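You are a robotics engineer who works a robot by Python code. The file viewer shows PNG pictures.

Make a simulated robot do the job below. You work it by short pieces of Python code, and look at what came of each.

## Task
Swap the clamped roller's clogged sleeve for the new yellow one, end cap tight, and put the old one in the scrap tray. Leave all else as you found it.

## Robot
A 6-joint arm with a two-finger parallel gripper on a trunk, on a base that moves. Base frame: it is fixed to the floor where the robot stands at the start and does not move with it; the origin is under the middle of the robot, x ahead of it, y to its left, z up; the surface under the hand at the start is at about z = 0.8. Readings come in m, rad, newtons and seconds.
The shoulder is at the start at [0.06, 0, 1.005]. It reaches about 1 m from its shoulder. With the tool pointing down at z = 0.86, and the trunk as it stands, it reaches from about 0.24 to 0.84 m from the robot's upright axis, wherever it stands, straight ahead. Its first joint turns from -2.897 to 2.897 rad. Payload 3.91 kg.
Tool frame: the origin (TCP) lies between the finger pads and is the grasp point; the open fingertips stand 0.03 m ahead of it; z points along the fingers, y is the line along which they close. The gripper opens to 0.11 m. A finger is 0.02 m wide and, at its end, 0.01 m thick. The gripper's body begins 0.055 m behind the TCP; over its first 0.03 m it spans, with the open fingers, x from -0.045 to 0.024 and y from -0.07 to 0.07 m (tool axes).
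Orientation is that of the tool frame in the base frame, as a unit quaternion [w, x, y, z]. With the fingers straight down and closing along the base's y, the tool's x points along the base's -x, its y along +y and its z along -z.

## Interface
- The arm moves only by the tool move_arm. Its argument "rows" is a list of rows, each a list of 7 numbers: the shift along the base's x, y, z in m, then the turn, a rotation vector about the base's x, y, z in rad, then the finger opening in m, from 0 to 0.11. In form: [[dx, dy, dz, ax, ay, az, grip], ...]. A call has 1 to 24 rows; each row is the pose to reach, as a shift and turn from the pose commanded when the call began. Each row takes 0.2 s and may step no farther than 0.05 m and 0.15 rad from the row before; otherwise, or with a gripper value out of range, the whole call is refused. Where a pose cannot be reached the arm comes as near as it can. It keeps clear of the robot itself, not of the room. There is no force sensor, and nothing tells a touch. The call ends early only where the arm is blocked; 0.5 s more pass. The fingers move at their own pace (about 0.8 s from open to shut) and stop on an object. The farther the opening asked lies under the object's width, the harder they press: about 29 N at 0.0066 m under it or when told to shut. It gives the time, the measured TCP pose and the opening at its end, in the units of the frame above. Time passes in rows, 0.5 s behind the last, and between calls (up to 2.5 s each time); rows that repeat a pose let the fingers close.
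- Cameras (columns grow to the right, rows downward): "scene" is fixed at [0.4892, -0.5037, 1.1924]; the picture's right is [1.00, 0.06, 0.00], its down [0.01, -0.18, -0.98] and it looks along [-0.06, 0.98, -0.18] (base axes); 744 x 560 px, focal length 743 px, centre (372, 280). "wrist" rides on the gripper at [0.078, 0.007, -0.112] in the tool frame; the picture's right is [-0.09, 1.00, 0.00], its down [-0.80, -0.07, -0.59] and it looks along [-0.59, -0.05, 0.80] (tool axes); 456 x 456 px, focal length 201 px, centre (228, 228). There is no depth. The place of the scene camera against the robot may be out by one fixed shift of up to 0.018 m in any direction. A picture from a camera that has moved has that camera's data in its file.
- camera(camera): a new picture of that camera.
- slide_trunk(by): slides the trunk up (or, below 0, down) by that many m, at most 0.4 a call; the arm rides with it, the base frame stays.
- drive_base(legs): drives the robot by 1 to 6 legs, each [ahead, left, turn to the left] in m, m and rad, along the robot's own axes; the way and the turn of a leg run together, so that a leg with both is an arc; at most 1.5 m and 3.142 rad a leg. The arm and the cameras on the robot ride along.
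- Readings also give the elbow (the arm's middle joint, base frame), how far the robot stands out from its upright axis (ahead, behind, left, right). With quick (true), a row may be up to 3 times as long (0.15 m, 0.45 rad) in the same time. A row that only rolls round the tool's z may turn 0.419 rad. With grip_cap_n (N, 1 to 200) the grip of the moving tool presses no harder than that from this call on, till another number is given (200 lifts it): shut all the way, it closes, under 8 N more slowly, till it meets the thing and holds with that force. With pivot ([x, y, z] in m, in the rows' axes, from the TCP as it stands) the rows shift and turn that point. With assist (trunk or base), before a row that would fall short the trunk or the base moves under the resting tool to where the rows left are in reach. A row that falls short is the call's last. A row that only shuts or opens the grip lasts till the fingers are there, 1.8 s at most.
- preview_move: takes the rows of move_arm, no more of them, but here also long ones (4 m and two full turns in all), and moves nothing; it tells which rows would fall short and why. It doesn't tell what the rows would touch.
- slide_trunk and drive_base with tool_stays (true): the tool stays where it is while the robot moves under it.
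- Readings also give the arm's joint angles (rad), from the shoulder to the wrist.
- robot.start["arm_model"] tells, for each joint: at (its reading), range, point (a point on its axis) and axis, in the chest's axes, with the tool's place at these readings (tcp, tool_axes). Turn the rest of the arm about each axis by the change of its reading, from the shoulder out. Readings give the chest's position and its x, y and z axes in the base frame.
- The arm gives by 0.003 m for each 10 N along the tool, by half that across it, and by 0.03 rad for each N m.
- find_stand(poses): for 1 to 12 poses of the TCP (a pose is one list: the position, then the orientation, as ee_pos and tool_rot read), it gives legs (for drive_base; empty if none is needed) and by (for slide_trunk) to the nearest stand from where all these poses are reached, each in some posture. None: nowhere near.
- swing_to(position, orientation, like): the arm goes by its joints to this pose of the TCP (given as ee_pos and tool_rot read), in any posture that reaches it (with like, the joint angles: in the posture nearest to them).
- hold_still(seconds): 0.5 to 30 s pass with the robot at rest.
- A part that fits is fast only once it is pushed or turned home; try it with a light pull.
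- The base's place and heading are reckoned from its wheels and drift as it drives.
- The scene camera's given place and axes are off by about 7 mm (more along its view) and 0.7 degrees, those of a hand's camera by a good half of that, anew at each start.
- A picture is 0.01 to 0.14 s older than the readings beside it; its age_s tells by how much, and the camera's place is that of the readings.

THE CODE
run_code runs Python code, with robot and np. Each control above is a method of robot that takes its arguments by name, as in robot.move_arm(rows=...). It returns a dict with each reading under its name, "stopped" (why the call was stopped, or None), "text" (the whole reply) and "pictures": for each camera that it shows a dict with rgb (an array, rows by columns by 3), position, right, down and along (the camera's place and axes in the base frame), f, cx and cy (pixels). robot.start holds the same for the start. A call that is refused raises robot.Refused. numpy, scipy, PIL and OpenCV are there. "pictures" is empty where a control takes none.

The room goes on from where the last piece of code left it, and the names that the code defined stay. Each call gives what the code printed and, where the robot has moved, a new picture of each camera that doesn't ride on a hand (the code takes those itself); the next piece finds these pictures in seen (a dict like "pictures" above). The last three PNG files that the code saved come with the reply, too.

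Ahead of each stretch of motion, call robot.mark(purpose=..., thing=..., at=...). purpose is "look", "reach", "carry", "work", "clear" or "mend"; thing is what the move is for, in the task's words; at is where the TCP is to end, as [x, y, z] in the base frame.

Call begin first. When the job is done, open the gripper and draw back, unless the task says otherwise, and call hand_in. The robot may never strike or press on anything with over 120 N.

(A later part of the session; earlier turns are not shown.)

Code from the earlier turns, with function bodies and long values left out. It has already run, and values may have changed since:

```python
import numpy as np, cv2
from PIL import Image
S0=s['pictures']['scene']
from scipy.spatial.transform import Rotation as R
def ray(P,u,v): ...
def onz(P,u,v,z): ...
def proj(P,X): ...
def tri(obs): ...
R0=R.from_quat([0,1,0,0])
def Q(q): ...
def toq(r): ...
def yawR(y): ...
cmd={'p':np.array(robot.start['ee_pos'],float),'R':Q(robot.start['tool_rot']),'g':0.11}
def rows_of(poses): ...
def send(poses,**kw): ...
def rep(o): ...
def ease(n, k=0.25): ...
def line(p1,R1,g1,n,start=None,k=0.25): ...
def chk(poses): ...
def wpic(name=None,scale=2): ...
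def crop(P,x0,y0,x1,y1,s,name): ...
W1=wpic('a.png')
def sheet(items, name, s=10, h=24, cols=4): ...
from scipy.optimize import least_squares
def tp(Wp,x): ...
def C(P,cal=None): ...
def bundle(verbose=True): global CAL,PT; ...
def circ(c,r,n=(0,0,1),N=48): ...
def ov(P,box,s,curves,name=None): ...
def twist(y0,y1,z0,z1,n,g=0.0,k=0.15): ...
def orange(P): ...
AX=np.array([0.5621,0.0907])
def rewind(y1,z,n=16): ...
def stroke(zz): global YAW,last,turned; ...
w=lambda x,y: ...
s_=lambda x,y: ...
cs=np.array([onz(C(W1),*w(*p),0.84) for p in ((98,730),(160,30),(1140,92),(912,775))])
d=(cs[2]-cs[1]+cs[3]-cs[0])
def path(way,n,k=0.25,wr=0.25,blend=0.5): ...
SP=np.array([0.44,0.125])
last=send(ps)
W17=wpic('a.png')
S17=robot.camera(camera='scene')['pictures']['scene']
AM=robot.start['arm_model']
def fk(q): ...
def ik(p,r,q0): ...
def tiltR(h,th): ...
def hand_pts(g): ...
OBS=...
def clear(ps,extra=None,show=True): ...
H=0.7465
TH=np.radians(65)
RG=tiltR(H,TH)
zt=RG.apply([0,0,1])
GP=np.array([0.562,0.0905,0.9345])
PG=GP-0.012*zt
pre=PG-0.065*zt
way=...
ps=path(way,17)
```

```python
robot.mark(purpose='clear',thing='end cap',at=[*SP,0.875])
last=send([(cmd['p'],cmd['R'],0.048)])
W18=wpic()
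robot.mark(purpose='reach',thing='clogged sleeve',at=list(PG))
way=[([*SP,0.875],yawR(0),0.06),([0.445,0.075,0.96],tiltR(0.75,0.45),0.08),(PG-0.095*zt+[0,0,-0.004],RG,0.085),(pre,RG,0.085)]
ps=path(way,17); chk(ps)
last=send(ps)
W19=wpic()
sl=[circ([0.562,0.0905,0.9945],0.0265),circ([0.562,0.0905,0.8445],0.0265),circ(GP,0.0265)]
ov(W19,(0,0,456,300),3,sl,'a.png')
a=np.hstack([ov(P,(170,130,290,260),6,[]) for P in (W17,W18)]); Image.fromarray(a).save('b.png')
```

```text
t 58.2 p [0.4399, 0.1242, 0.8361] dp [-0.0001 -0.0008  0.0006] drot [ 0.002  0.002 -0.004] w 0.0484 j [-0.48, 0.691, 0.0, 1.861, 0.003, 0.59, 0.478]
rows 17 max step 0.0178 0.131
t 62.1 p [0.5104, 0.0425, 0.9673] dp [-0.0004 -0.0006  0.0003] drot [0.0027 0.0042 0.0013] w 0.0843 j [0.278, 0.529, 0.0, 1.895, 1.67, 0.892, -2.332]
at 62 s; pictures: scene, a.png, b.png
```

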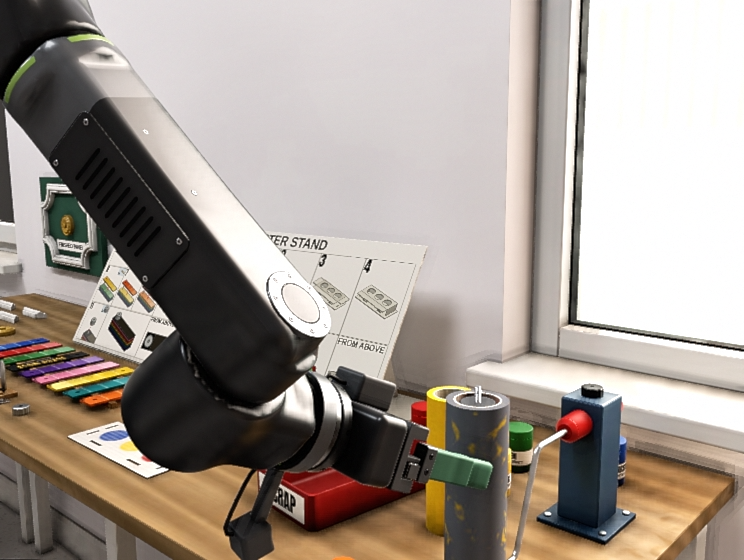

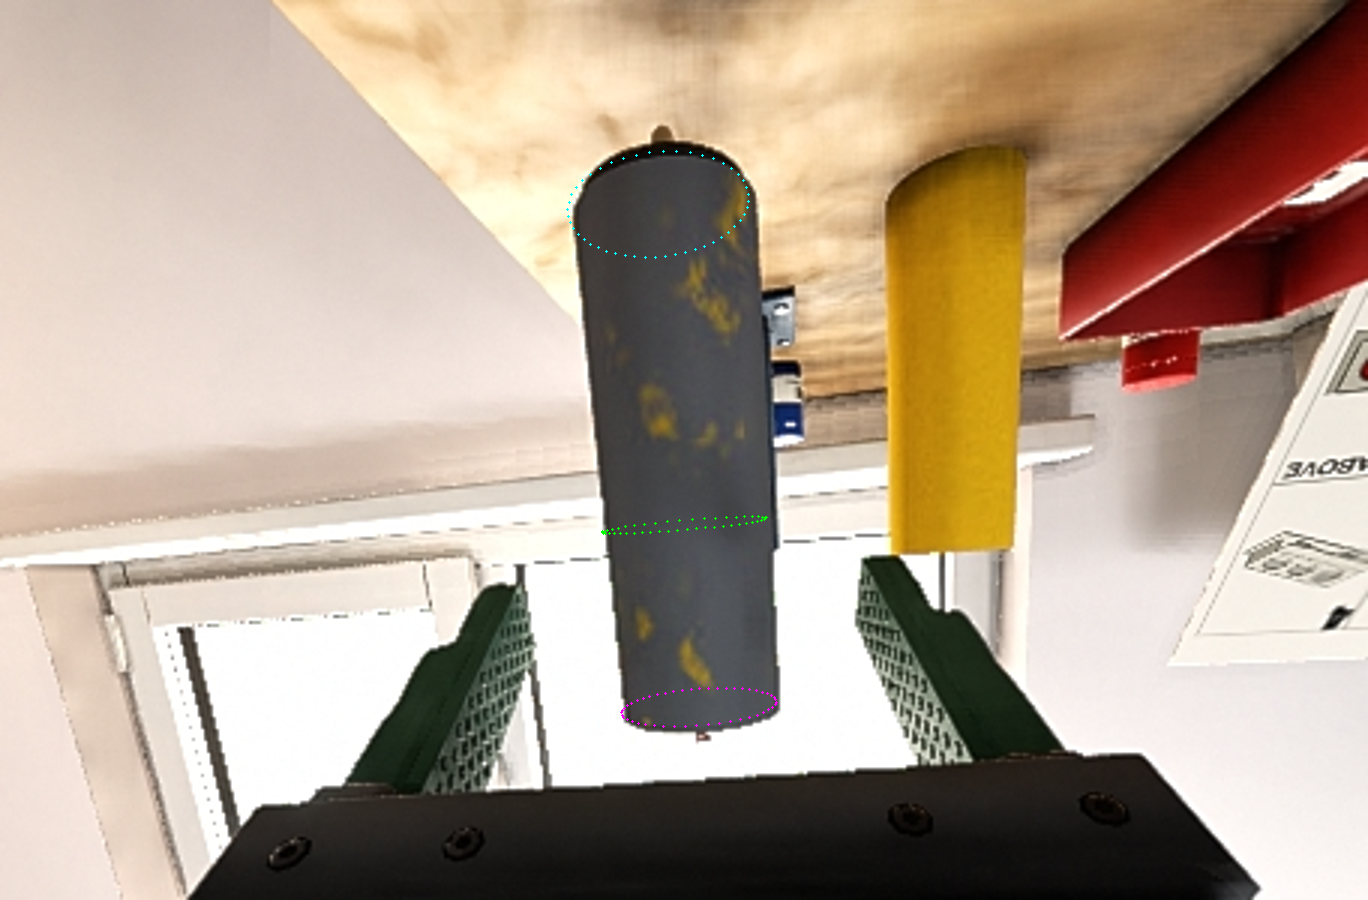

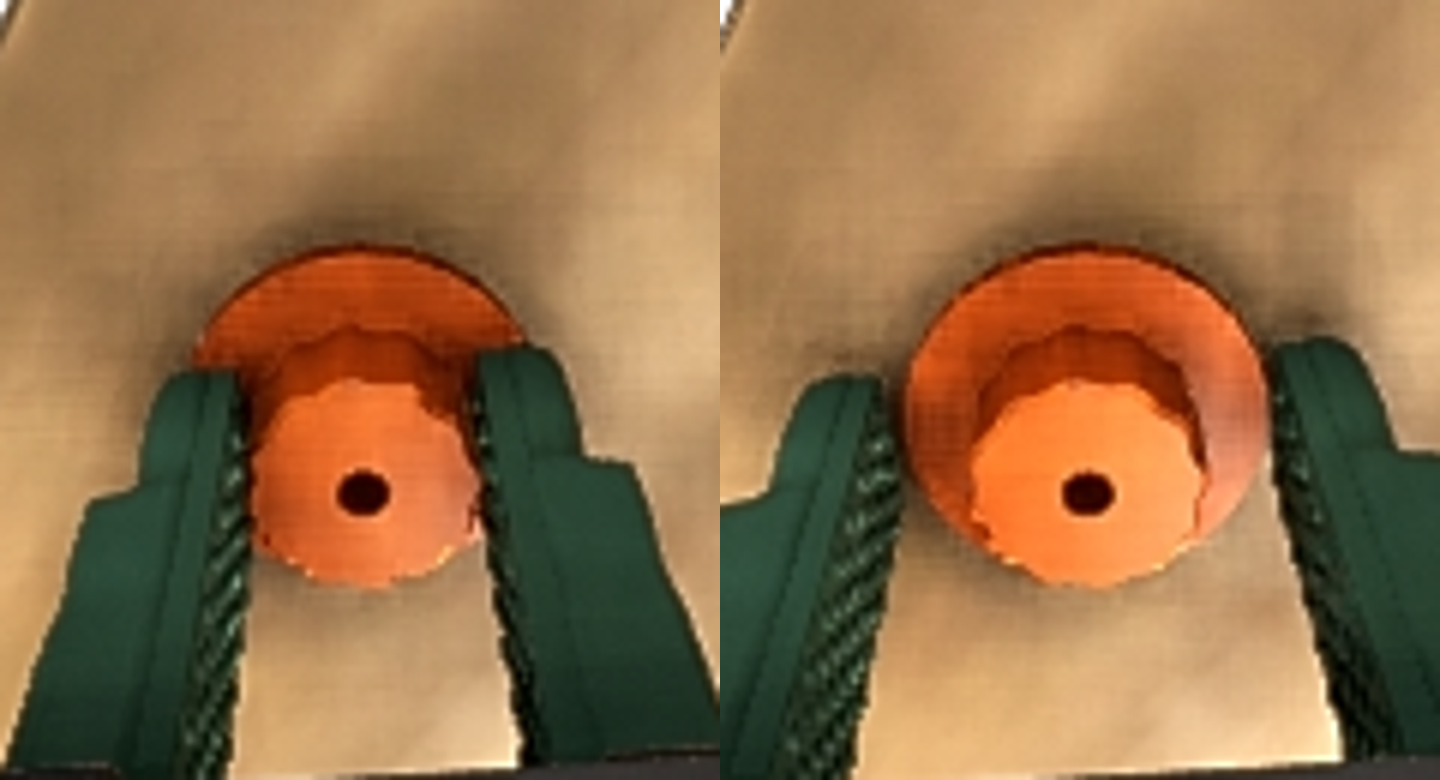

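```python
GP=np.array([0.5621,0.0910,0.9345]); PG=GP-0.012*zt
lift=[(PG+[0,0,z],RG,0.0) for z in np.linspace(0,0.19,6)]
clear(lift)
ps=line(PG,RG,0.072,6)+[(PG,RG,0.0)]; chk(ps)
last=send(ps)
W20=wpic()
robot.mark(purpose='work',thing='clogged sleeve',at=list(PG+[0,0,0.185]))
last=send([(PG+[0,0,z],RG,0.0) for z in (0.003,0.009,0.017,0.025)])
W21=wpic()
a=np.hstack([ov(P,(130,0,330,300),3,[]) for P in (W20,W21)]); Image.fromarray(a).save('a.png')
```

```text
[0.554 0.084 0.94 ] [ 0.16  0.65  1.81  1.8   0.82 -2.4 ] g 0.0 [('roller', np.float64(-0.013)), ('yellow', np.float64(0.094))] zmin 0.887
[0.554 0.084 0.978] [ 0.14  0.55  1.79  1.71  0.79 -2.24] g 0.0 [('roller', np.float64(-0.013)), ('yellow', np.float64(0.097))] zmin 0.925
[0.554 0.084 1.016] [ 0.12  0.45  1.77  1.6   0.76 -2.08] g 0.0 [('roller', np.float64(-0.008)), ('yellow', np.float64(0.109))] zmin 0.963
[0.554 0.084 1.054] [ 0.1   0.37  1.74  1.49  0.75 -1.91] g 0.0 [('roller', np.float64(0.026)), ('yellow', np.float64(0.129))] zmin 1.001
[0.554 0.084 1.092] [ 0.08  0.3   1.7   1.37  0.75 -1.74] g 0.0 [('roller', np.float64(0.064)), ('yellow', np.float64(0.156))] zmin 1.039
[0.554 0.084 1.13 ] [ 0.06  0.23  1.65  1.26  0.76 -1.58] g 0.0 [('roller', np.float64(0.102)), ('yellow', np.float64(0.187))] zmin 1.077
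rows 7 max step 0.0133 0
t 64.9 p [0.5531, 0.0824, 0.9391] dp [-0.001  -0.0012 -0.0005] drot [ 0.0028 -0.0023 -0.0028] w 0.0523 j [0.162, 0.651, 0.0, 1.813, 1.808, 0.829, -2.405]
t 66.1 p [0.5543, 0.0848, 0.9638] dp [ 0.0002  0.0012 -0.0008] drot [-0.0004 -0.0018 -0.0018] w 0.0523 j [0.15, 0.581, 0.0, 1.801, 1.742, 0.801, -2.299]
at 66 s; pictures: scene, a.png
```

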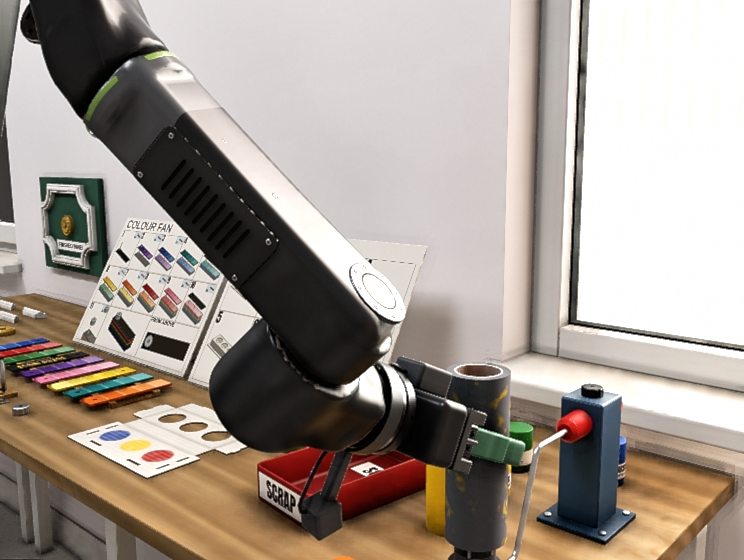

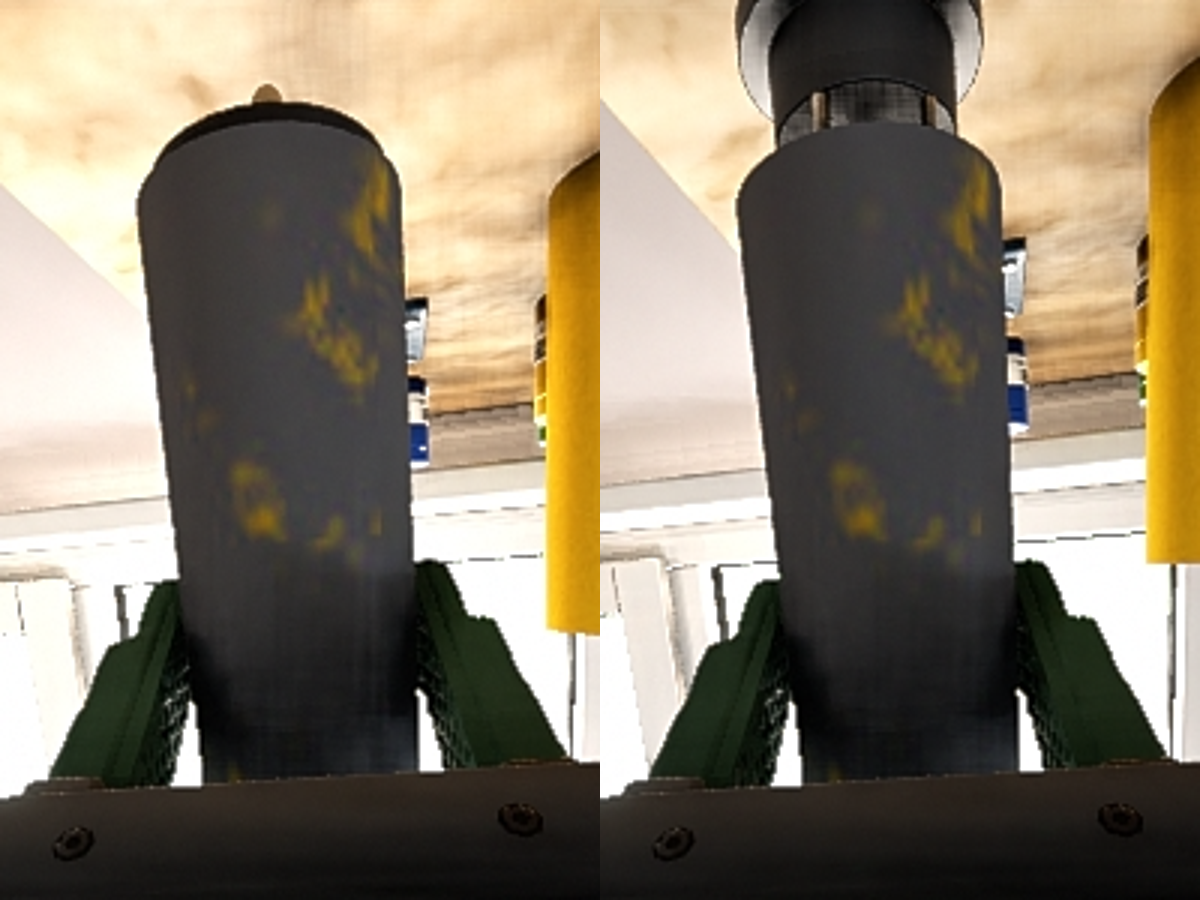

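```python
RT=tiltR(H,TH-np.pi/2); hd=np.array([np.cos(H),np.sin(H),0])
GT=np.array([0.4351,0.3253,0.8295])+0.0145*hd; PT_=GT-0.012*RT.apply([0,0,1])
slv=np.vstack([RG.inv().apply(circ([0.5621,0.091,z],0.0265,N=12)-PG) for z in np.linspace(0.845,0.995,7)])
way=[(PG+[0,0,0.17],RG,0),(PG+[0,0,0.205],RG,0),([0.485,0.225,1.10],tiltR(H,0.40),0),(PT_+[0,0,0.13],RT,0),(PT_+[0,0,0.045],RT,0)]
ps=path(way,24,k=0.15); chk(ps); clear(ps,slv)
print(robot.preview_move(rows=rows_of(ps))['text'])
```

```text
rows 24 max step 0.0307 0.123
[0.554 0.084 0.974] [ 0.14  0.56  1.8   1.72  0.79 -2.26] g 0.0 [('roller', np.float64(-0.013)), ('cap', np.float64(0.096))] zmin 0.879
[0.554 0.084 0.991] [ 0.13  0.51  1.79  1.67  0.78 -2.18] g 0.0 [('roller', np.float64(-0.013)), ('yellow', np.float64(0.1))] zmin 0.897
[0.554 0.084 1.017] [ 0.12  0.45  1.77  1.6   0.76 -2.07] g 0.0 [('roller', np.float64(-0.008)), ('yellow', np.float64(0.1))] zmin 0.923
[0.554 0.084 1.048] [ 0.1   0.38  1.74  1.51  0.75 -1.93] g 0.0 [('roller', np.float64(-0.001)), ('yellow', np.float64(0.1))] zmin 0.953
[0.554 0.084 1.079] [ 0.09  0.32  1.71  1.41  0.75 -1.79] g 0.0 [('roller', np.float64(-0.001)), ('yellow', np.float64(0.105))] zmin 0.984
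[0.554 0.084 1.109] [ 0.07  0.27  1.68  1.32  0.75 -1.66] g 0.0 [('roller', np.float64(0.009)), ('yellow', np.float64(0.119))] zmin 1.015
[0.553 0.085 1.137] [ 0.05  0.22  1.64  1.22  0.75 -1.52] g 0.0 [('roller', np.float64(0.036)), ('yellow', np.float64(0.135))] zmin 1.042
[0.544 0.104 1.138] [-0.05  0.19  1.64  1.02  0.7  -1.3 ] g 0.0 [('roller', np.float64(0.035)), ('yellow', np.float64(0.125))] zmin 1.04
[0.533 0.127 1.131] [-0.19  0.17  1.64  0.76  0.65 -1.02] g 0.0 [('roller', np.float64(0.027)), ('yellow', np.float64(0.109))] zmin 1.03
[0.521 0.151 1.123] [-0.31  0.17  1.65  0.51  0.65 -0.74] g 0.0 [('roller', np.float64(0.03)), ('yellow', np.float64(0.098))] zmin 1.022
[0.51  0.174 1.115] [-0.42  0.19  1.64  0.31  0.7  -0.51] g 0.0 [('roller', np.float64(0.049)), ('yellow', np.float64(0.089))] zmin 1.014
[0.5   0.196 1.105] [-0.5   0.22  1.61  0.17  0.79 -0.33] g 0.0 [('roller', np.float64(0.07)), ('yellow', np.float64(0.085))] zmin 1.006
[0.491 0.217 1.093] [-0.57  0.27  1.58  0.09  0.89 -0.21] g 0.0 [('yellow', np.float64(0.085)), ('roller', np.float64(0.09))] zmin 0.997
[0.483 0.237 1.079] [-0.63  0.33  1.53  0.04  0.99 -0.13] g 0.0 [('yellow', np.float64(0.083)), ('roller', np.float64(0.109))] zmin 0.988
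[0.476 0.256 1.063] [-0.68  0.4   1.47  0.01  1.1  -0.07] g 0.0 [('yellow', np.float64(0.079)), ('roller', np.float64(0.127))] zmin 0.978
[0.47  0.273 1.045] [-0.72  0.48  1.41  0.    1.21 -0.03] g 0.0 [('yellow', np.float64(0.073)), ('roller', np.float64(0.138))] zmin 0.968
[0.465 0.29  1.026] [-0.75  0.56  1.35 -0.    1.31  0.01] g 0.0 [('yellow', np.float64(0.063)), ('roller', np.float64(0.143))] zmin 0.958
[0.46  0.306 1.007] [-0.78  0.65  1.27  0.01  1.42  0.03] g 0.0 [('yellow', np.float64(0.063)), ('green', np.float64(0.142))] zmin 0.949
[0.454 0.323 0.988] [-0.81  0.73  1.2   0.02  1.53  0.06] g 0.0 [('yellow', np.float64(0.072)), ('green', np.float64(0.116))] zmin 0.939
[0.451 0.333 0.964] [-0.82  0.81  1.15  0.03  1.58  0.07] g 0.0 [('yellow', np.float64(0.07)), ('green', np.float64(0.093))] zmin 0.923
[0.45  0.338 0.937] [-0.83  0.86  1.14  0.03  1.57  0.08] g 0.0 [('yellow', np.float64(0.054)), ('green', np.float64(0.075))] zmin 0.9
[0.449 0.339 0.911] [-0.83  0.9   1.16  0.03  1.52  0.07] g 0.0 [('yellow', np.float64(0.043)), ('green', np.float64(0.066))] zmin 0.874
[0.449 0.339 0.894] [-0.83  0.92  1.17  0.03  1.49  0.07] g 0.0 [('yellow', np.float64(0.04)), ('green', np.float64(0.064))] zmin 0.857
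[0.449 0.339 0.885] [-0.83  0.94  1.17  0.03  1.47  0.07] g 0.0 [('yellow', np.float64(0.04)), ('ypot', np.float64(0.064))] zmin 0.848
every row is in reach
at 66 s; pictures: scene
```

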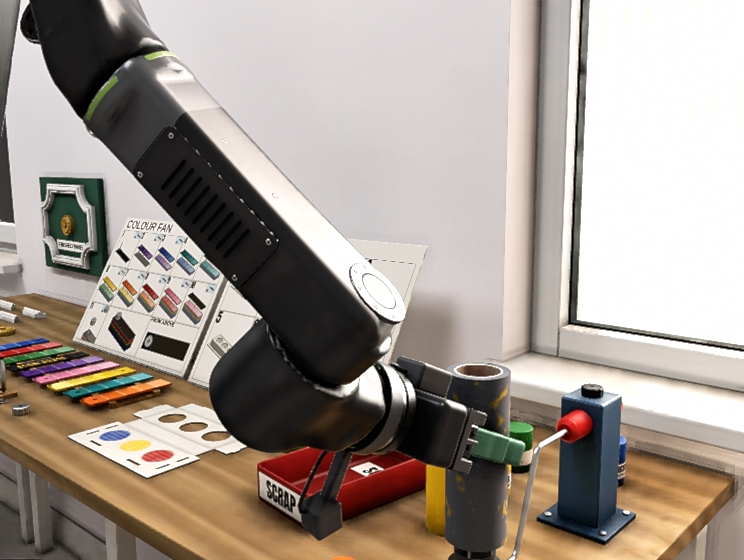

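```python
ps=line(PG+[0,0,0.18],RG,0,9); chk(ps)
last=send(ps)
W22=wpic(); S22=robot.camera(camera='scene')['pictures']['scene']
assert not last['stopped'] and abs(last['ee_pos'][2]-cmd['p'][2])<0.003 and last['width']>0.048
robot.mark(purpose='carry',thing='clogged sleeve',at=list(PT_))
way=[(PG+[-0.008,0.012,0.2],RG,0),([0.485,0.225,1.10],tiltR(H,0.40),0),(PT_+[0,0,0.13],RT,0),(PT_+[0,0,0.04],RT,0)]
ps=path(way,18,k=0.2); chk(ps); clear(ps[:6],slv)
last=send(ps)
W23=wpic('a.png'); S23=robot.camera(camera='scene')['pictures']['scene']
crop(S23,420,370,540,560,6,'b.png')
Image.fromarray(W22['rgb']).resize((912,912),Image.LANCZOS).save('c.png')
```

```text
rows 9 max step 0.021 0
t 69.0 p [0.5558, 0.0841, 1.1198] dp [0.0017 0.0005 0.0002] drot [-0.0014  0.0008 -0.0021] w 0.0523 j [0.07, 0.253, 0.0, 1.662, 1.295, 0.756, -1.621]
rows 18 max step 0.0297 0.132
[0.551 0.088 1.127] [ 0.05  0.23  1.66  1.27  0.75 -1.58] g 0.0 [('roller', np.float64(0.027)), ('yellow', np.float64(0.126))] zmin 1.033
[0.545 0.099 1.137] [ 0.01  0.2   1.66  1.2   0.72 -1.49] g 0.0 [('roller', np.float64(0.036)), ('yellow', np.float64(0.126))] zmin 1.042
[0.536 0.118 1.133] [-0.11  0.17  1.66  0.98  0.65 -1.25] g 0.0 [('roller', np.float64(0.029)), ('yellow', np.float64(0.113))] zmin 1.034
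[0.525 0.141 1.126] [-0.24  0.17  1.66  0.69  0.62 -0.93] g 0.0 [('roller', np.float64(0.026)), ('yellow', np.float64(0.099))] zmin 1.025
[0.514 0.164 1.119] [-0.36  0.17  1.66  0.43  0.65 -0.64] g 0.0 [('roller', np.float64(0.04)), ('yellow', np.float64(0.091))] zmin 1.017
[0.503 0.187 1.11 ] [-0.46  0.2   1.64  0.24  0.72 -0.42] g 0.0 [('roller', np.float64(0.061)), ('yellow', np.float64(0.085))] zmin 1.009
t 73.1 p [0.4495, 0.3385, 0.879] dp [ 0.     -0.0001 -0.0014] drot [ 0.0039  0.0004 -0.0006] w 0.0528 j [-0.827, 0.937, 0.0, 1.183, 0.038, 1.452, 0.07]
at 73 s; pictures: scene, a.png, b.png, c.png
```

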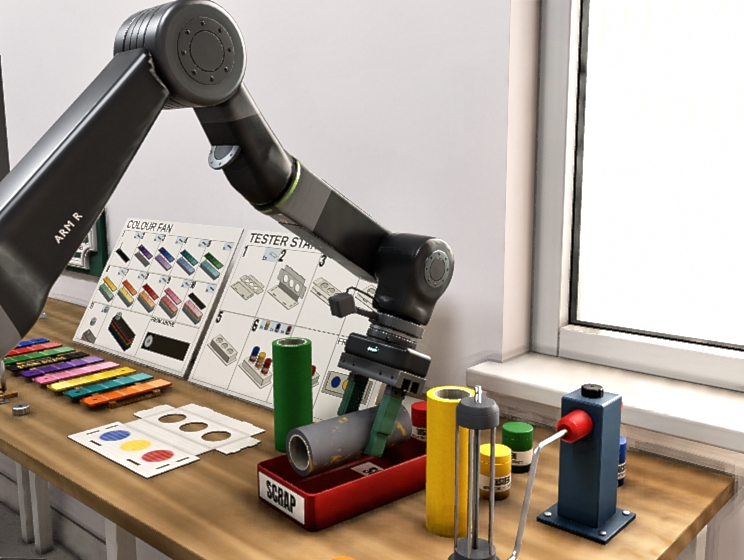

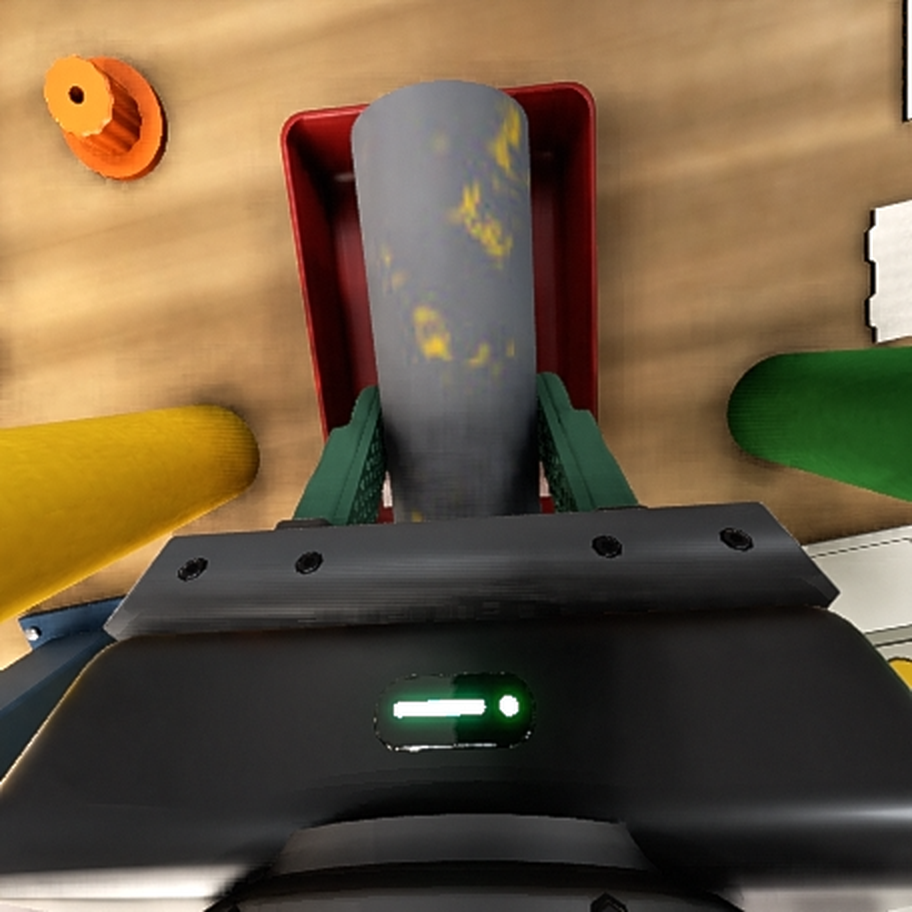

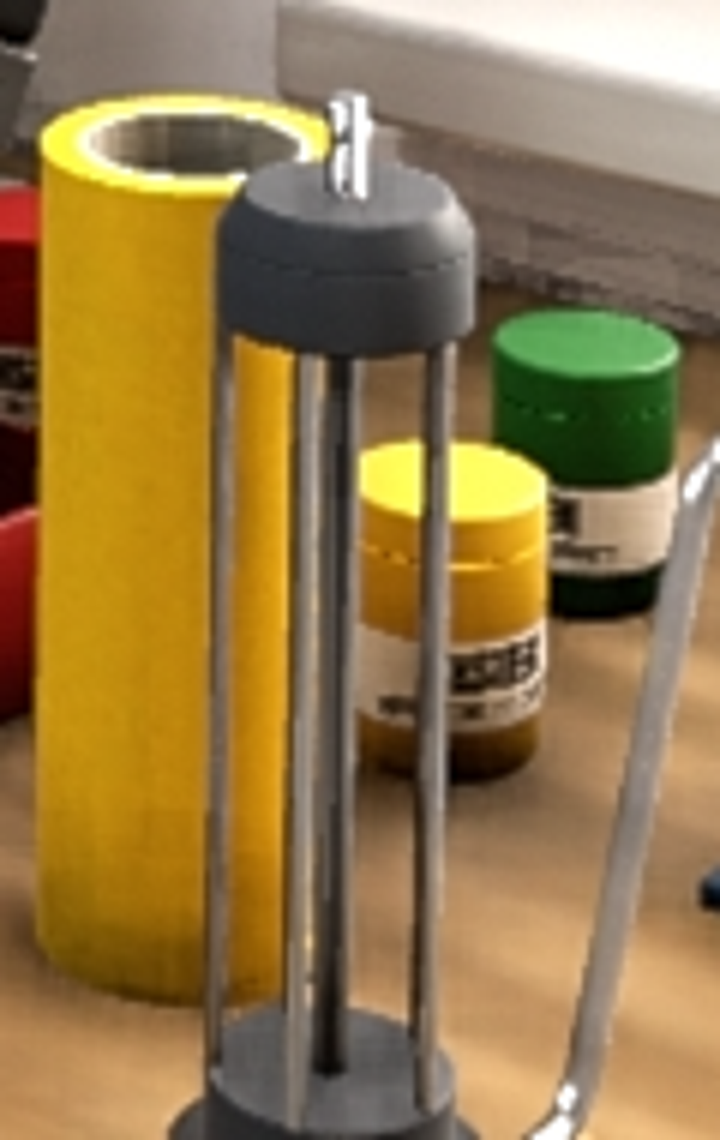

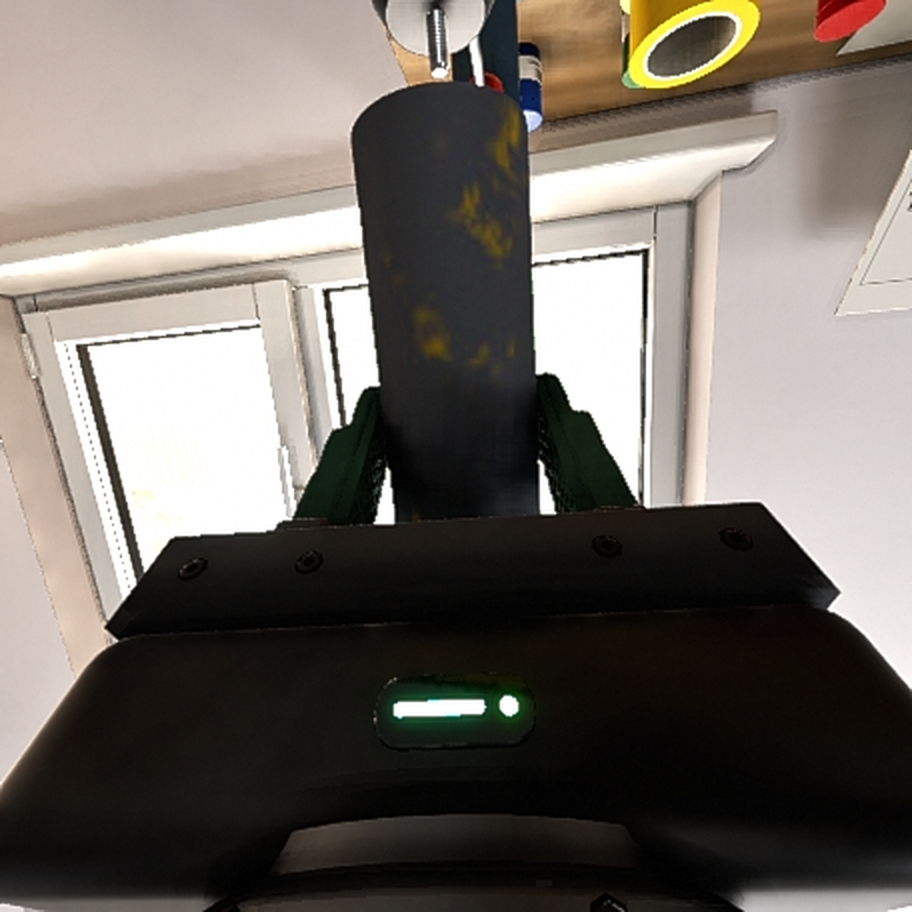

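```python
print('tray near corners',onz(C(W23),282/2,114/2,0.842),onz(C(W23),594/2,80/2,0.842))
ends=RT.apply(slv)+cmd['p']; al=(ends-[0.4351,0.3253,0])@hd; print('along',al.min(),al.max())
print('cap',onz(C(W23),76.5/2,94.5/2,0.819))
ps=line(PT_-[0,0,0.0003],RT,0,5,k=0.4); chk(ps)
last=send(ps)
W24=wpic()
robot.mark(purpose='clear',thing='clogged sleeve',at=list(PT_+[0,0,0.1]))
last=send([(cmd['p'],RT,0.066)])
W25=wpic()
a=np.hstack([ov(P,(100,0,350,270),3,[]) for P in (W24,W25)]); Image.fromarray(a).save('a.png')
```

```text
tray near corners [0.3975 0.2116 0.842 ] [0.3196 0.2966 0.842 ]
along -0.07500000000000001 0.07500000000000004
cap [0.441  0.1217 0.819 ]
rows 5 max step 0.0113 0
t 74.3 p [0.4491, 0.3391, 0.841] dp [-0.0004  0.0005  0.0009] drot [ 0.002  -0.0003 -0.0002] w 0.0525 j [-0.827, 0.998, 0.0, 1.187, 0.038, 1.388, 0.068]
t 75.8 p [0.4494, 0.3388, 0.8399] dp [-0.0001  0.0002 -0.0002] drot [ 0.0028  0.0021 -0.0026] w 0.0663 j [-0.827, 1.0, 0.0, 1.189, 0.038, 1.384, 0.066]
at 76 s; pictures: scene, a.png
```

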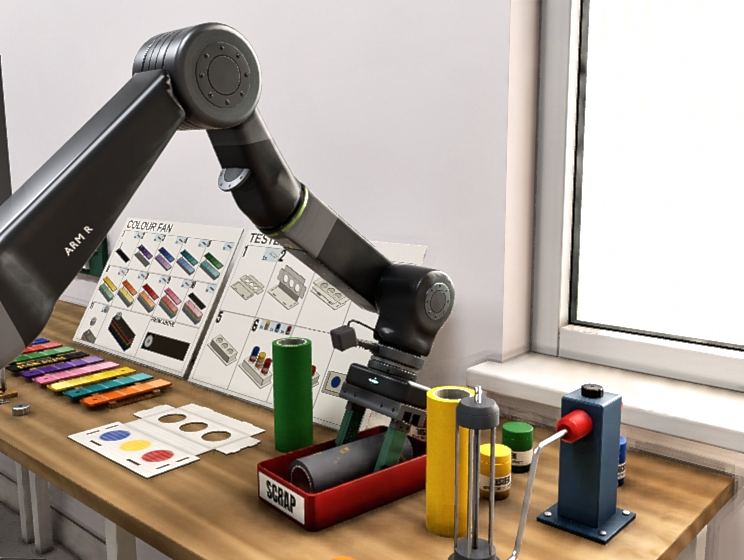

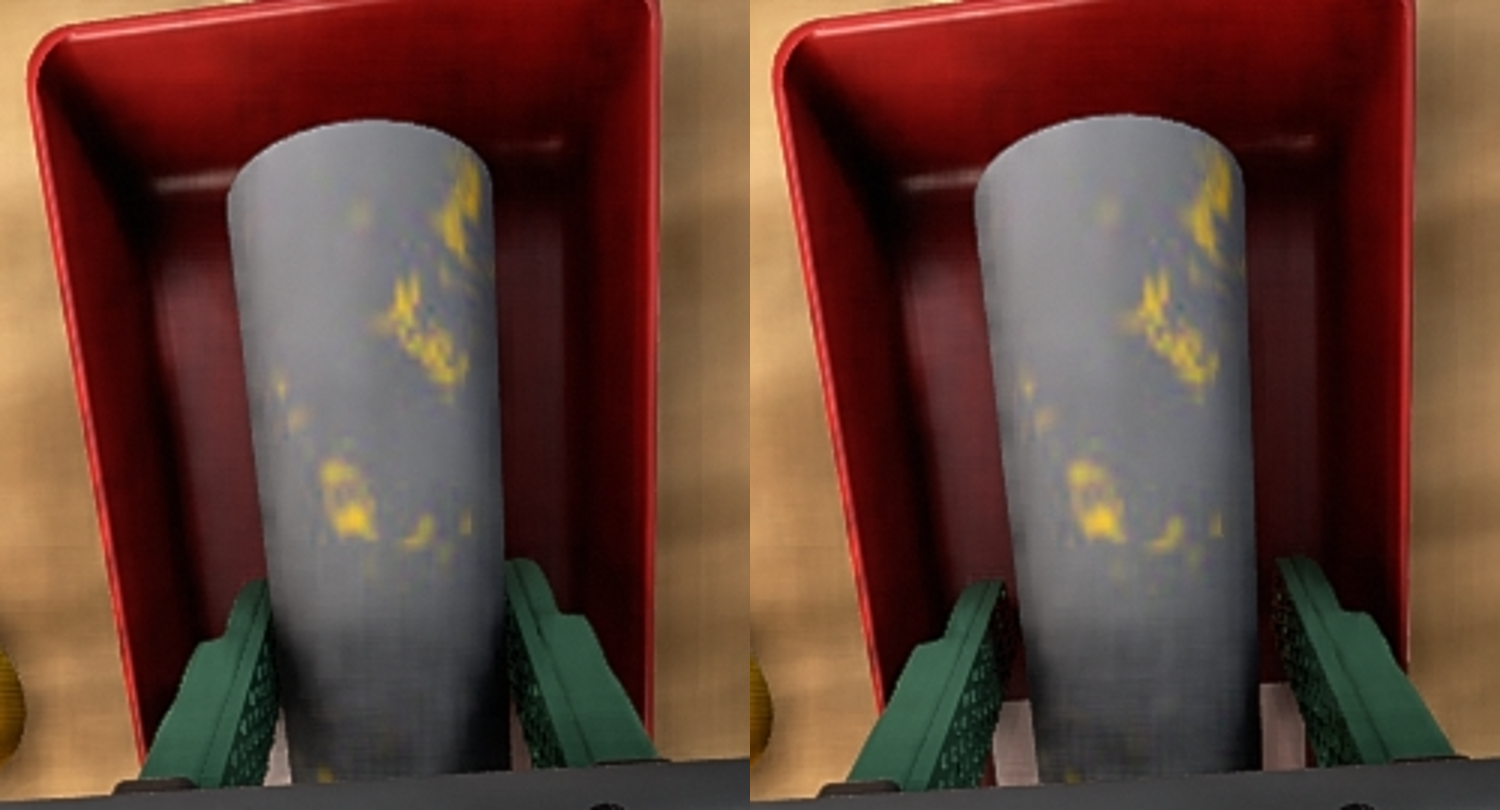

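```python
YS=np.array([0.5507,0.2445])
way=[(PT_+[0.004,0.004,0.07],RT,0.066),([0.47,0.325,1.02],tiltR(0.55,-0.25),0.08),([0.535,0.26,1.035],yawR(0.08),0.085),([*YS,1.0],yawR(0),0.085)]
ps=path(way,14); chk(ps); clear(ps)
robot.mark(purpose='reach',thing='new yellow sleeve',at=[*YS,0.93])
last=send(ps)
W26=wpic(); S26=robot.camera(camera='scene')['pictures']['scene']
cur=[circ([*YS,0.9495],0.0265),circ([*YS,0.9495],0.0185),circ([*YS,0.7995],0.0265)]
ov(W26,(160,90,300,240),7,cur,'a.png')
ov(S26,(410,300,520,560),4,cur,'b.png')
```

```text
rows 14 max step 0.031 0.124
[0.45  0.339 0.849] [-0.83  0.99  1.18  0.03  1.41  0.07] g 0.066 [('ypot', np.float64(0.039)), ('yellow', np.float64(0.04))] zmin 0.818
[0.451 0.34  0.867] [-0.83  0.97  1.17  0.03  1.44  0.07] g 0.066 [('yellow', np.float64(0.04)), ('ypot', np.float64(0.049))] zmin 0.836
[0.453 0.341 0.894] [-0.83  0.93  1.15  0.04  1.49  0.08] g 0.066 [('yellow', np.float64(0.04)), ('green', np.float64(0.065))] zmin 0.863
[0.456 0.34  0.925] [-0.82  0.88  1.15  0.04  1.52  0.1 ] g 0.068 [('yellow', np.float64(0.045)), ('green', np.float64(0.075))] zmin 0.893
[0.46  0.335 0.955] [-0.81  0.82  1.15  0.04  1.53  0.13] g 0.072 [('yellow', np.float64(0.046)), ('green', np.float64(0.091))] zmin 0.923
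[0.465 0.33  0.984] [-0.79  0.76  1.15  0.05  1.53  0.17] g 0.075 [('yellow', np.float64(0.046)), ('green', np.float64(0.103))] zmin 0.952
[0.474 0.322 1.006] [-0.77  0.71  1.16  0.05  1.52  0.22] g 0.078 [('yellow', np.float64(0.041)), ('green', np.float64(0.115))] zmin 0.974
[0.485 0.311 1.02 ] [-0.74  0.68  1.17  0.05  1.49  0.28] g 0.081 [('yellow', np.float64(0.043)), ('green', np.float64(0.133))] zmin 0.988
[0.498 0.297 1.027] [-0.71  0.65  1.19  0.04  1.44  0.36] g 0.082 [('yellow', np.float64(0.046)), ('roller', np.float64(0.133))] zmin 0.995
[0.514 0.281 1.03 ] [-0.67  0.63  1.21  0.02  1.38  0.43] g 0.083 [('yellow', np.float64(0.05)), ('roller', np.float64(0.115))] zmin 0.999
[0.529 0.266 1.033] [-0.64  0.62  1.23  0.01  1.32  0.51] g 0.085 [('yellow', np.float64(0.053)), ('roller', np.float64(0.097))] zmin 1.002
[0.54  0.255 1.022] [-0.61  0.63  1.25 -0.    1.27  0.56] g 0.085 [('yellow', np.float64(0.043)), ('roller', np.float64(0.081))] zmin 0.992
[0.547 0.248 1.008] [-0.59  0.65  1.26 -0.    1.24  0.57] g 0.085 [('yellow', np.float64(0.03)), ('roller', np.float64(0.071))] zmin 0.978
[0.551 0.244 1.   ] [-0.58  0.66  1.26 -0.    1.22  0.58] g 0.085 [('yellow', np.float64(0.025)), ('roller', np.float64(0.067))] zmin 0.97
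t 79.3 p [0.551, 0.244, 1.0002] dp [ 0.0003 -0.0005  0.0002] drot [-0.002  0.002 -0.   ] w 0.0858 j [-0.581, 0.656, 0.0, 1.262, 0.0, 1.225, 0.581]
at 79 s; pictures: scene, a.png, b.png
```

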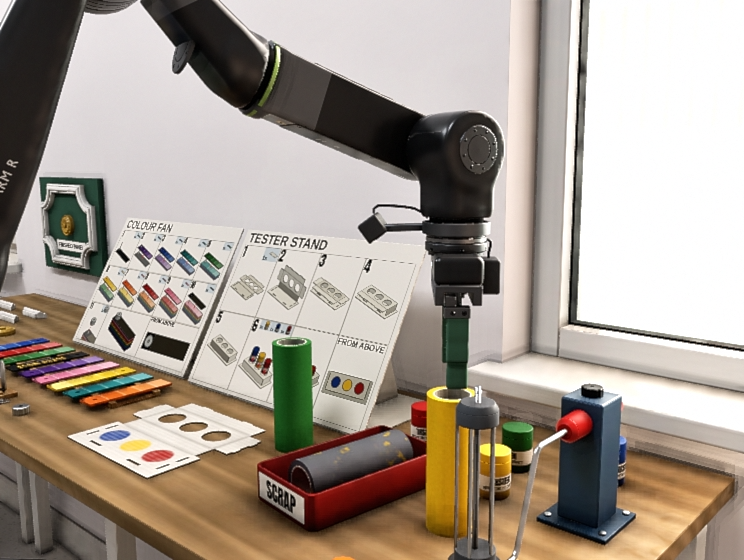

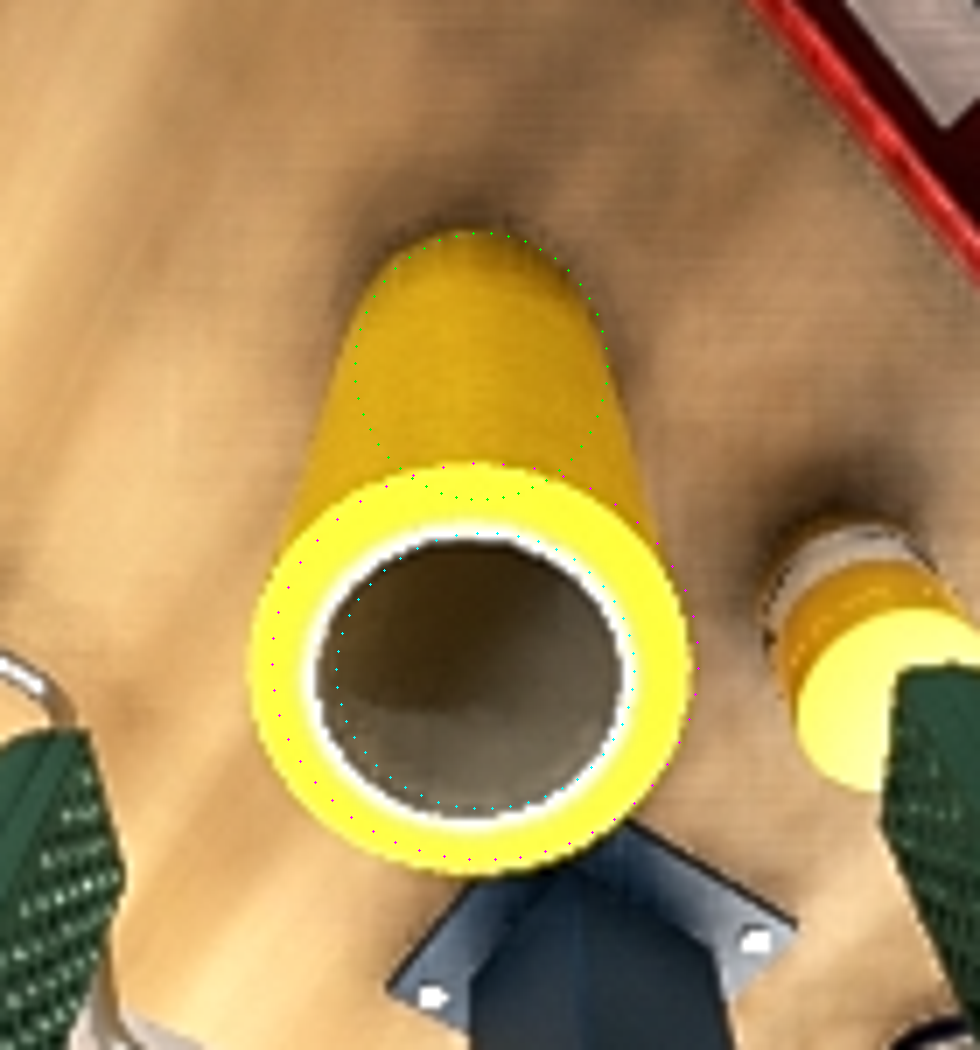

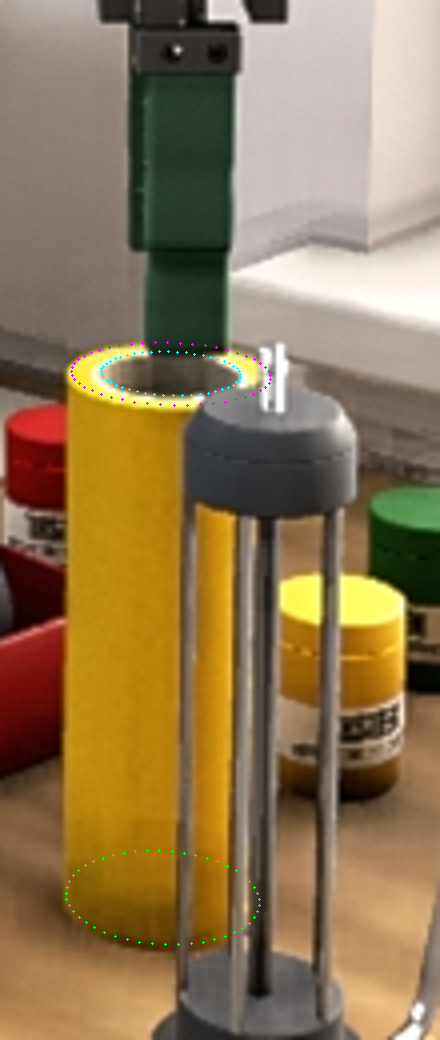

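```python
def fitcirc(P,pix,z):
    X=np.array([onz(C(P),u,v,z)[:2] for u,v in pix]); A=np.c_[2*X,np.ones(len(X))]
    s=np.linalg.lstsq(A,(X**2).sum(1),rcond=None)[0]; return s[:2],np.sqrt(s[2]+s[:2]@s[:2])
k=lambda x,y:(160+x/7,90+y/7)
c1=fitcirc(W26,[k(314,675),k(624,680),k(470,538),k(470,820)],0.9495); c2=fitcirc(W26,[k(248,668),k(694,672),k(472,462),k(470,877)],0.9495)
print(c1,c2)
YS=(c1[0]+c2[0])/2; ZY=0.930
p0=cmd['p'].copy(); ps=[]
for i,(p,r,g) in enumerate(line([*YS,ZY],yawR(0),0.074,6)):
    ps.append((np.r_[p0[:2]+(YS-p0[:2])*min(1,(i+1)/2),p[2]],r,g))
ps.append((np.r_[YS,ZY],yawR(0),0.0)); chk(ps)
last=send(ps)
W27=wpic('a.png'); S27=robot.camera(camera='scene')['pictures']['scene']
ov(S27,(410,300,520,560),4,[],'b.png')
```

```text
(array([0.5516, 0.2424]), np.float64(0.019207519108734923)) (array([0.5518, 0.2426]), np.float64(0.02786664983224138))
rows 7 max step 0.0142 0.0
t 82.0 p [0.5519, 0.2413, 0.931] dp [ 0.0002 -0.0012  0.001 ] drot [-0.002  0.002  0.   ] w 0.0523 j [-0.576, 0.744, 0.0, 1.339, 0.0, 1.063, 0.576]
at 82 s; pictures: scene, a.png, b.png
```

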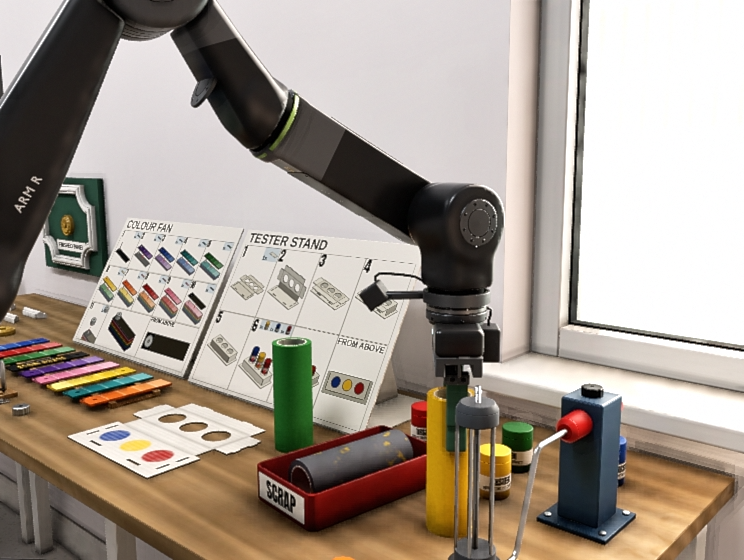

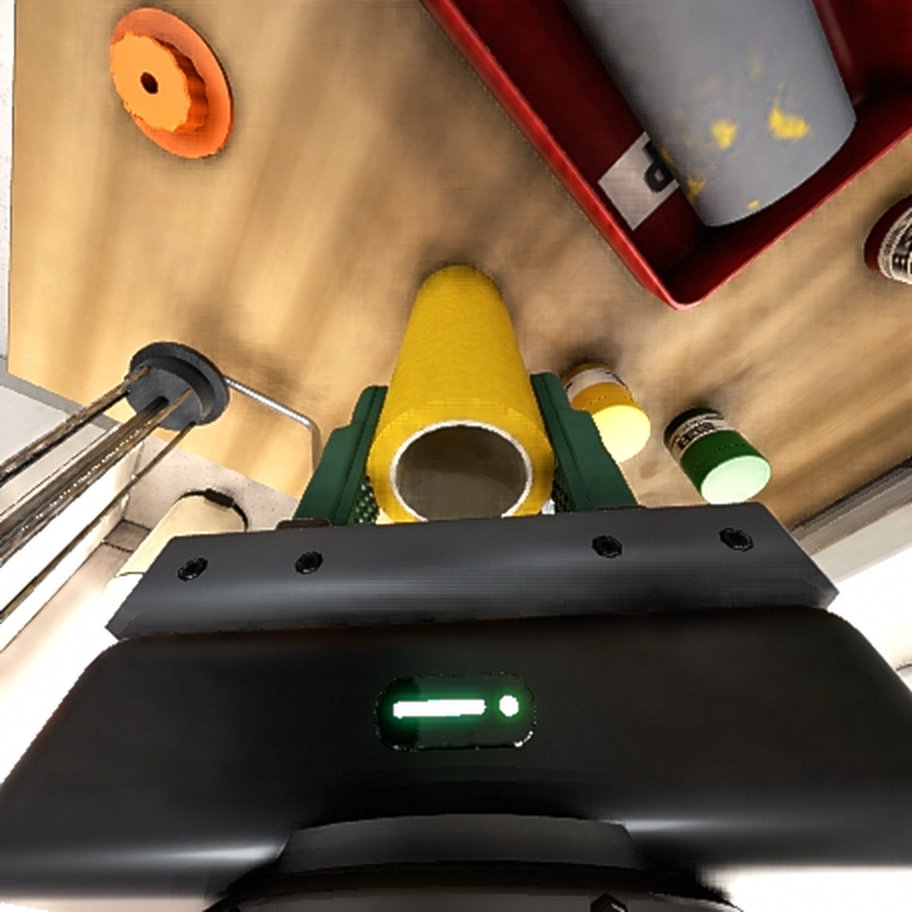

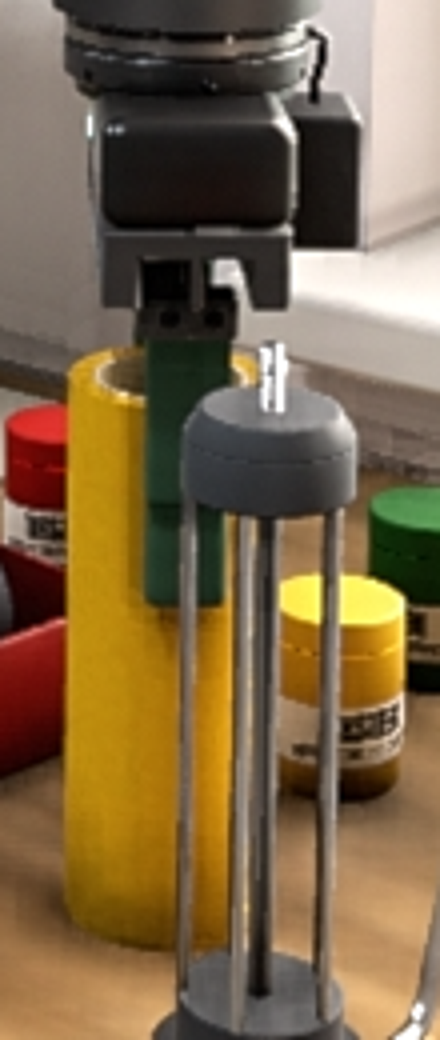

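```python
AXS=np.array([0.5622,0.0909])
robot.mark(purpose='carry',thing='new yellow sleeve',at=[*AXS,0.9755])
ysl=np.vstack([yawR(0).inv().apply(circ([0,0,z],0.0275,N=16)) for z in np.linspace(-0.1305,0.02,7)])
OBS.pop('yellow'); OBS['roller']=(0.562,0.0905,0.018,1.006)
way=[([*YS,1.03],yawR(0),0),([0.554,0.215,1.17],yawR(0),0),([0.5615,0.105,1.175],yawR(0),0),([*AXS,1.147],yawR(0),0)]
ps=path(way,16); chk(ps); clear(ps,ysl)
last=send(ps)
W28=wpic(); S28=robot.camera(camera='scene')['pictures']['scene']
T=np.array(last['ee_pos'])
cur=[circ([*AXS,1.147-0.1305],0.0275),circ([*AXS,1.147+0.0195],0.0275),circ([*AXS,0.9915],0.014)]
ov(S28,(420,170,540,440),4,cur,'a.png')
ov(W28,(160,90,300,270),6,cur+[circ([*AXS,0.845],0.026)],'b.png')
```

```text
rows 16 max step 0.0293 0
[0.552 0.242 0.938] [-0.58  0.73  1.33 -0.    1.08  0.58] g 0.0 [('ypot', np.float64(0.047)), ('roller', np.float64(0.064))] zmin 0.808
[0.552 0.242 0.954] [-0.58  0.71  1.32 -0.    1.11  0.58] g 0.0 [('ypot', np.float64(0.047)), ('roller', np.float64(0.064))] zmin 0.823
[0.552 0.242 0.976] [-0.58  0.68  1.29 -0.    1.17  0.58] g 0.0 [('ypot', np.float64(0.047)), ('roller', np.float64(0.069))] zmin 0.846
[0.552 0.242 1.005] [-0.58  0.65  1.26 -0.    1.23  0.58] g 0.0 [('ypot', np.float64(0.05)), ('clamp', np.float64(0.079))] zmin 0.875
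[0.552 0.24  1.034] [-0.57  0.62  1.22 -0.    1.3   0.57] g 0.0 [('ypot', np.float64(0.066)), ('clamp', np.float64(0.079))] zmin 0.904
[0.552 0.236 1.063] [-0.57  0.59  1.18 -0.    1.37  0.57] g 0.0 [('clamp', np.float64(0.079)), ('ypot', np.float64(0.09))] zmin 0.933
[0.553 0.23  1.092] [-0.56  0.57  1.13 -0.    1.44  0.56] g 0.0 [('clamp', np.float64(0.08)), ('roller', np.float64(0.095))] zmin 0.961
[0.553 0.225 1.121] [-0.55  0.55  1.08 -0.    1.51  0.55] g 0.0 [('clamp', np.float64(0.088)), ('roller', np.float64(0.089))] zmin 0.99
[0.554 0.215 1.144] [-0.53  0.53  1.04 -0.    1.57  0.53] g 0.0 [('roller', np.float64(0.079)), ('clamp', np.float64(0.102))] zmin 1.014
[0.555 0.199 1.161] [-0.51  0.51  1.02 -0.    1.61  0.51] g 0.0 [('roller', np.float64(0.068)), ('clamp', np.float64(0.116))] zmin 1.031
[0.557 0.176 1.17 ] [-0.47  0.5   1.02 -0.    1.62  0.47] g 0.0 [('roller', np.float64(0.053)), ('clamp', np.float64(0.128))] zmin 1.04
[0.559 0.148 1.173] [-0.42  0.48  1.04 -0.    1.62  0.42] g 0.0 [('roller', np.float64(0.039)), ('clamp', np.float64(0.141))] zmin 1.043
[0.561 0.12  1.174] [-0.36  0.46  1.06 -0.    1.62  0.36] g 0.0 [('roller', np.float64(0.038)), ('clamp', np.float64(0.156))] zmin 1.044
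[0.562 0.102 1.167] [-0.33  0.46  1.08 -0.    1.6   0.33] g 0.0 [('roller', np.float64(0.03)), ('clamp', np.float64(0.162))] zmin 1.036
[0.562 0.094 1.154] [-0.32  0.46  1.12 -0.    1.56  0.32] g 0.0 [('roller', np.float64(0.018)), ('clamp', np.float64(0.161))] zmin 1.024
[0.562 0.091 1.147] [-0.31  0.46  1.13 -0.    1.54  0.31] g 0.0 [('roller', np.float64(0.014)), ('clamp', np.float64(0.16))] zmin 1.016
t 85.6 p [0.5637, 0.0915, 1.148] dp [0.0015 0.0006 0.001 ] drot [-0.002  0.004  0.   ] w 0.052 j [-0.307, 0.464, 0.0, 1.129, -0.002, 1.55, 0.305]
at 86 s; pictures: scene, a.png, b.png
```

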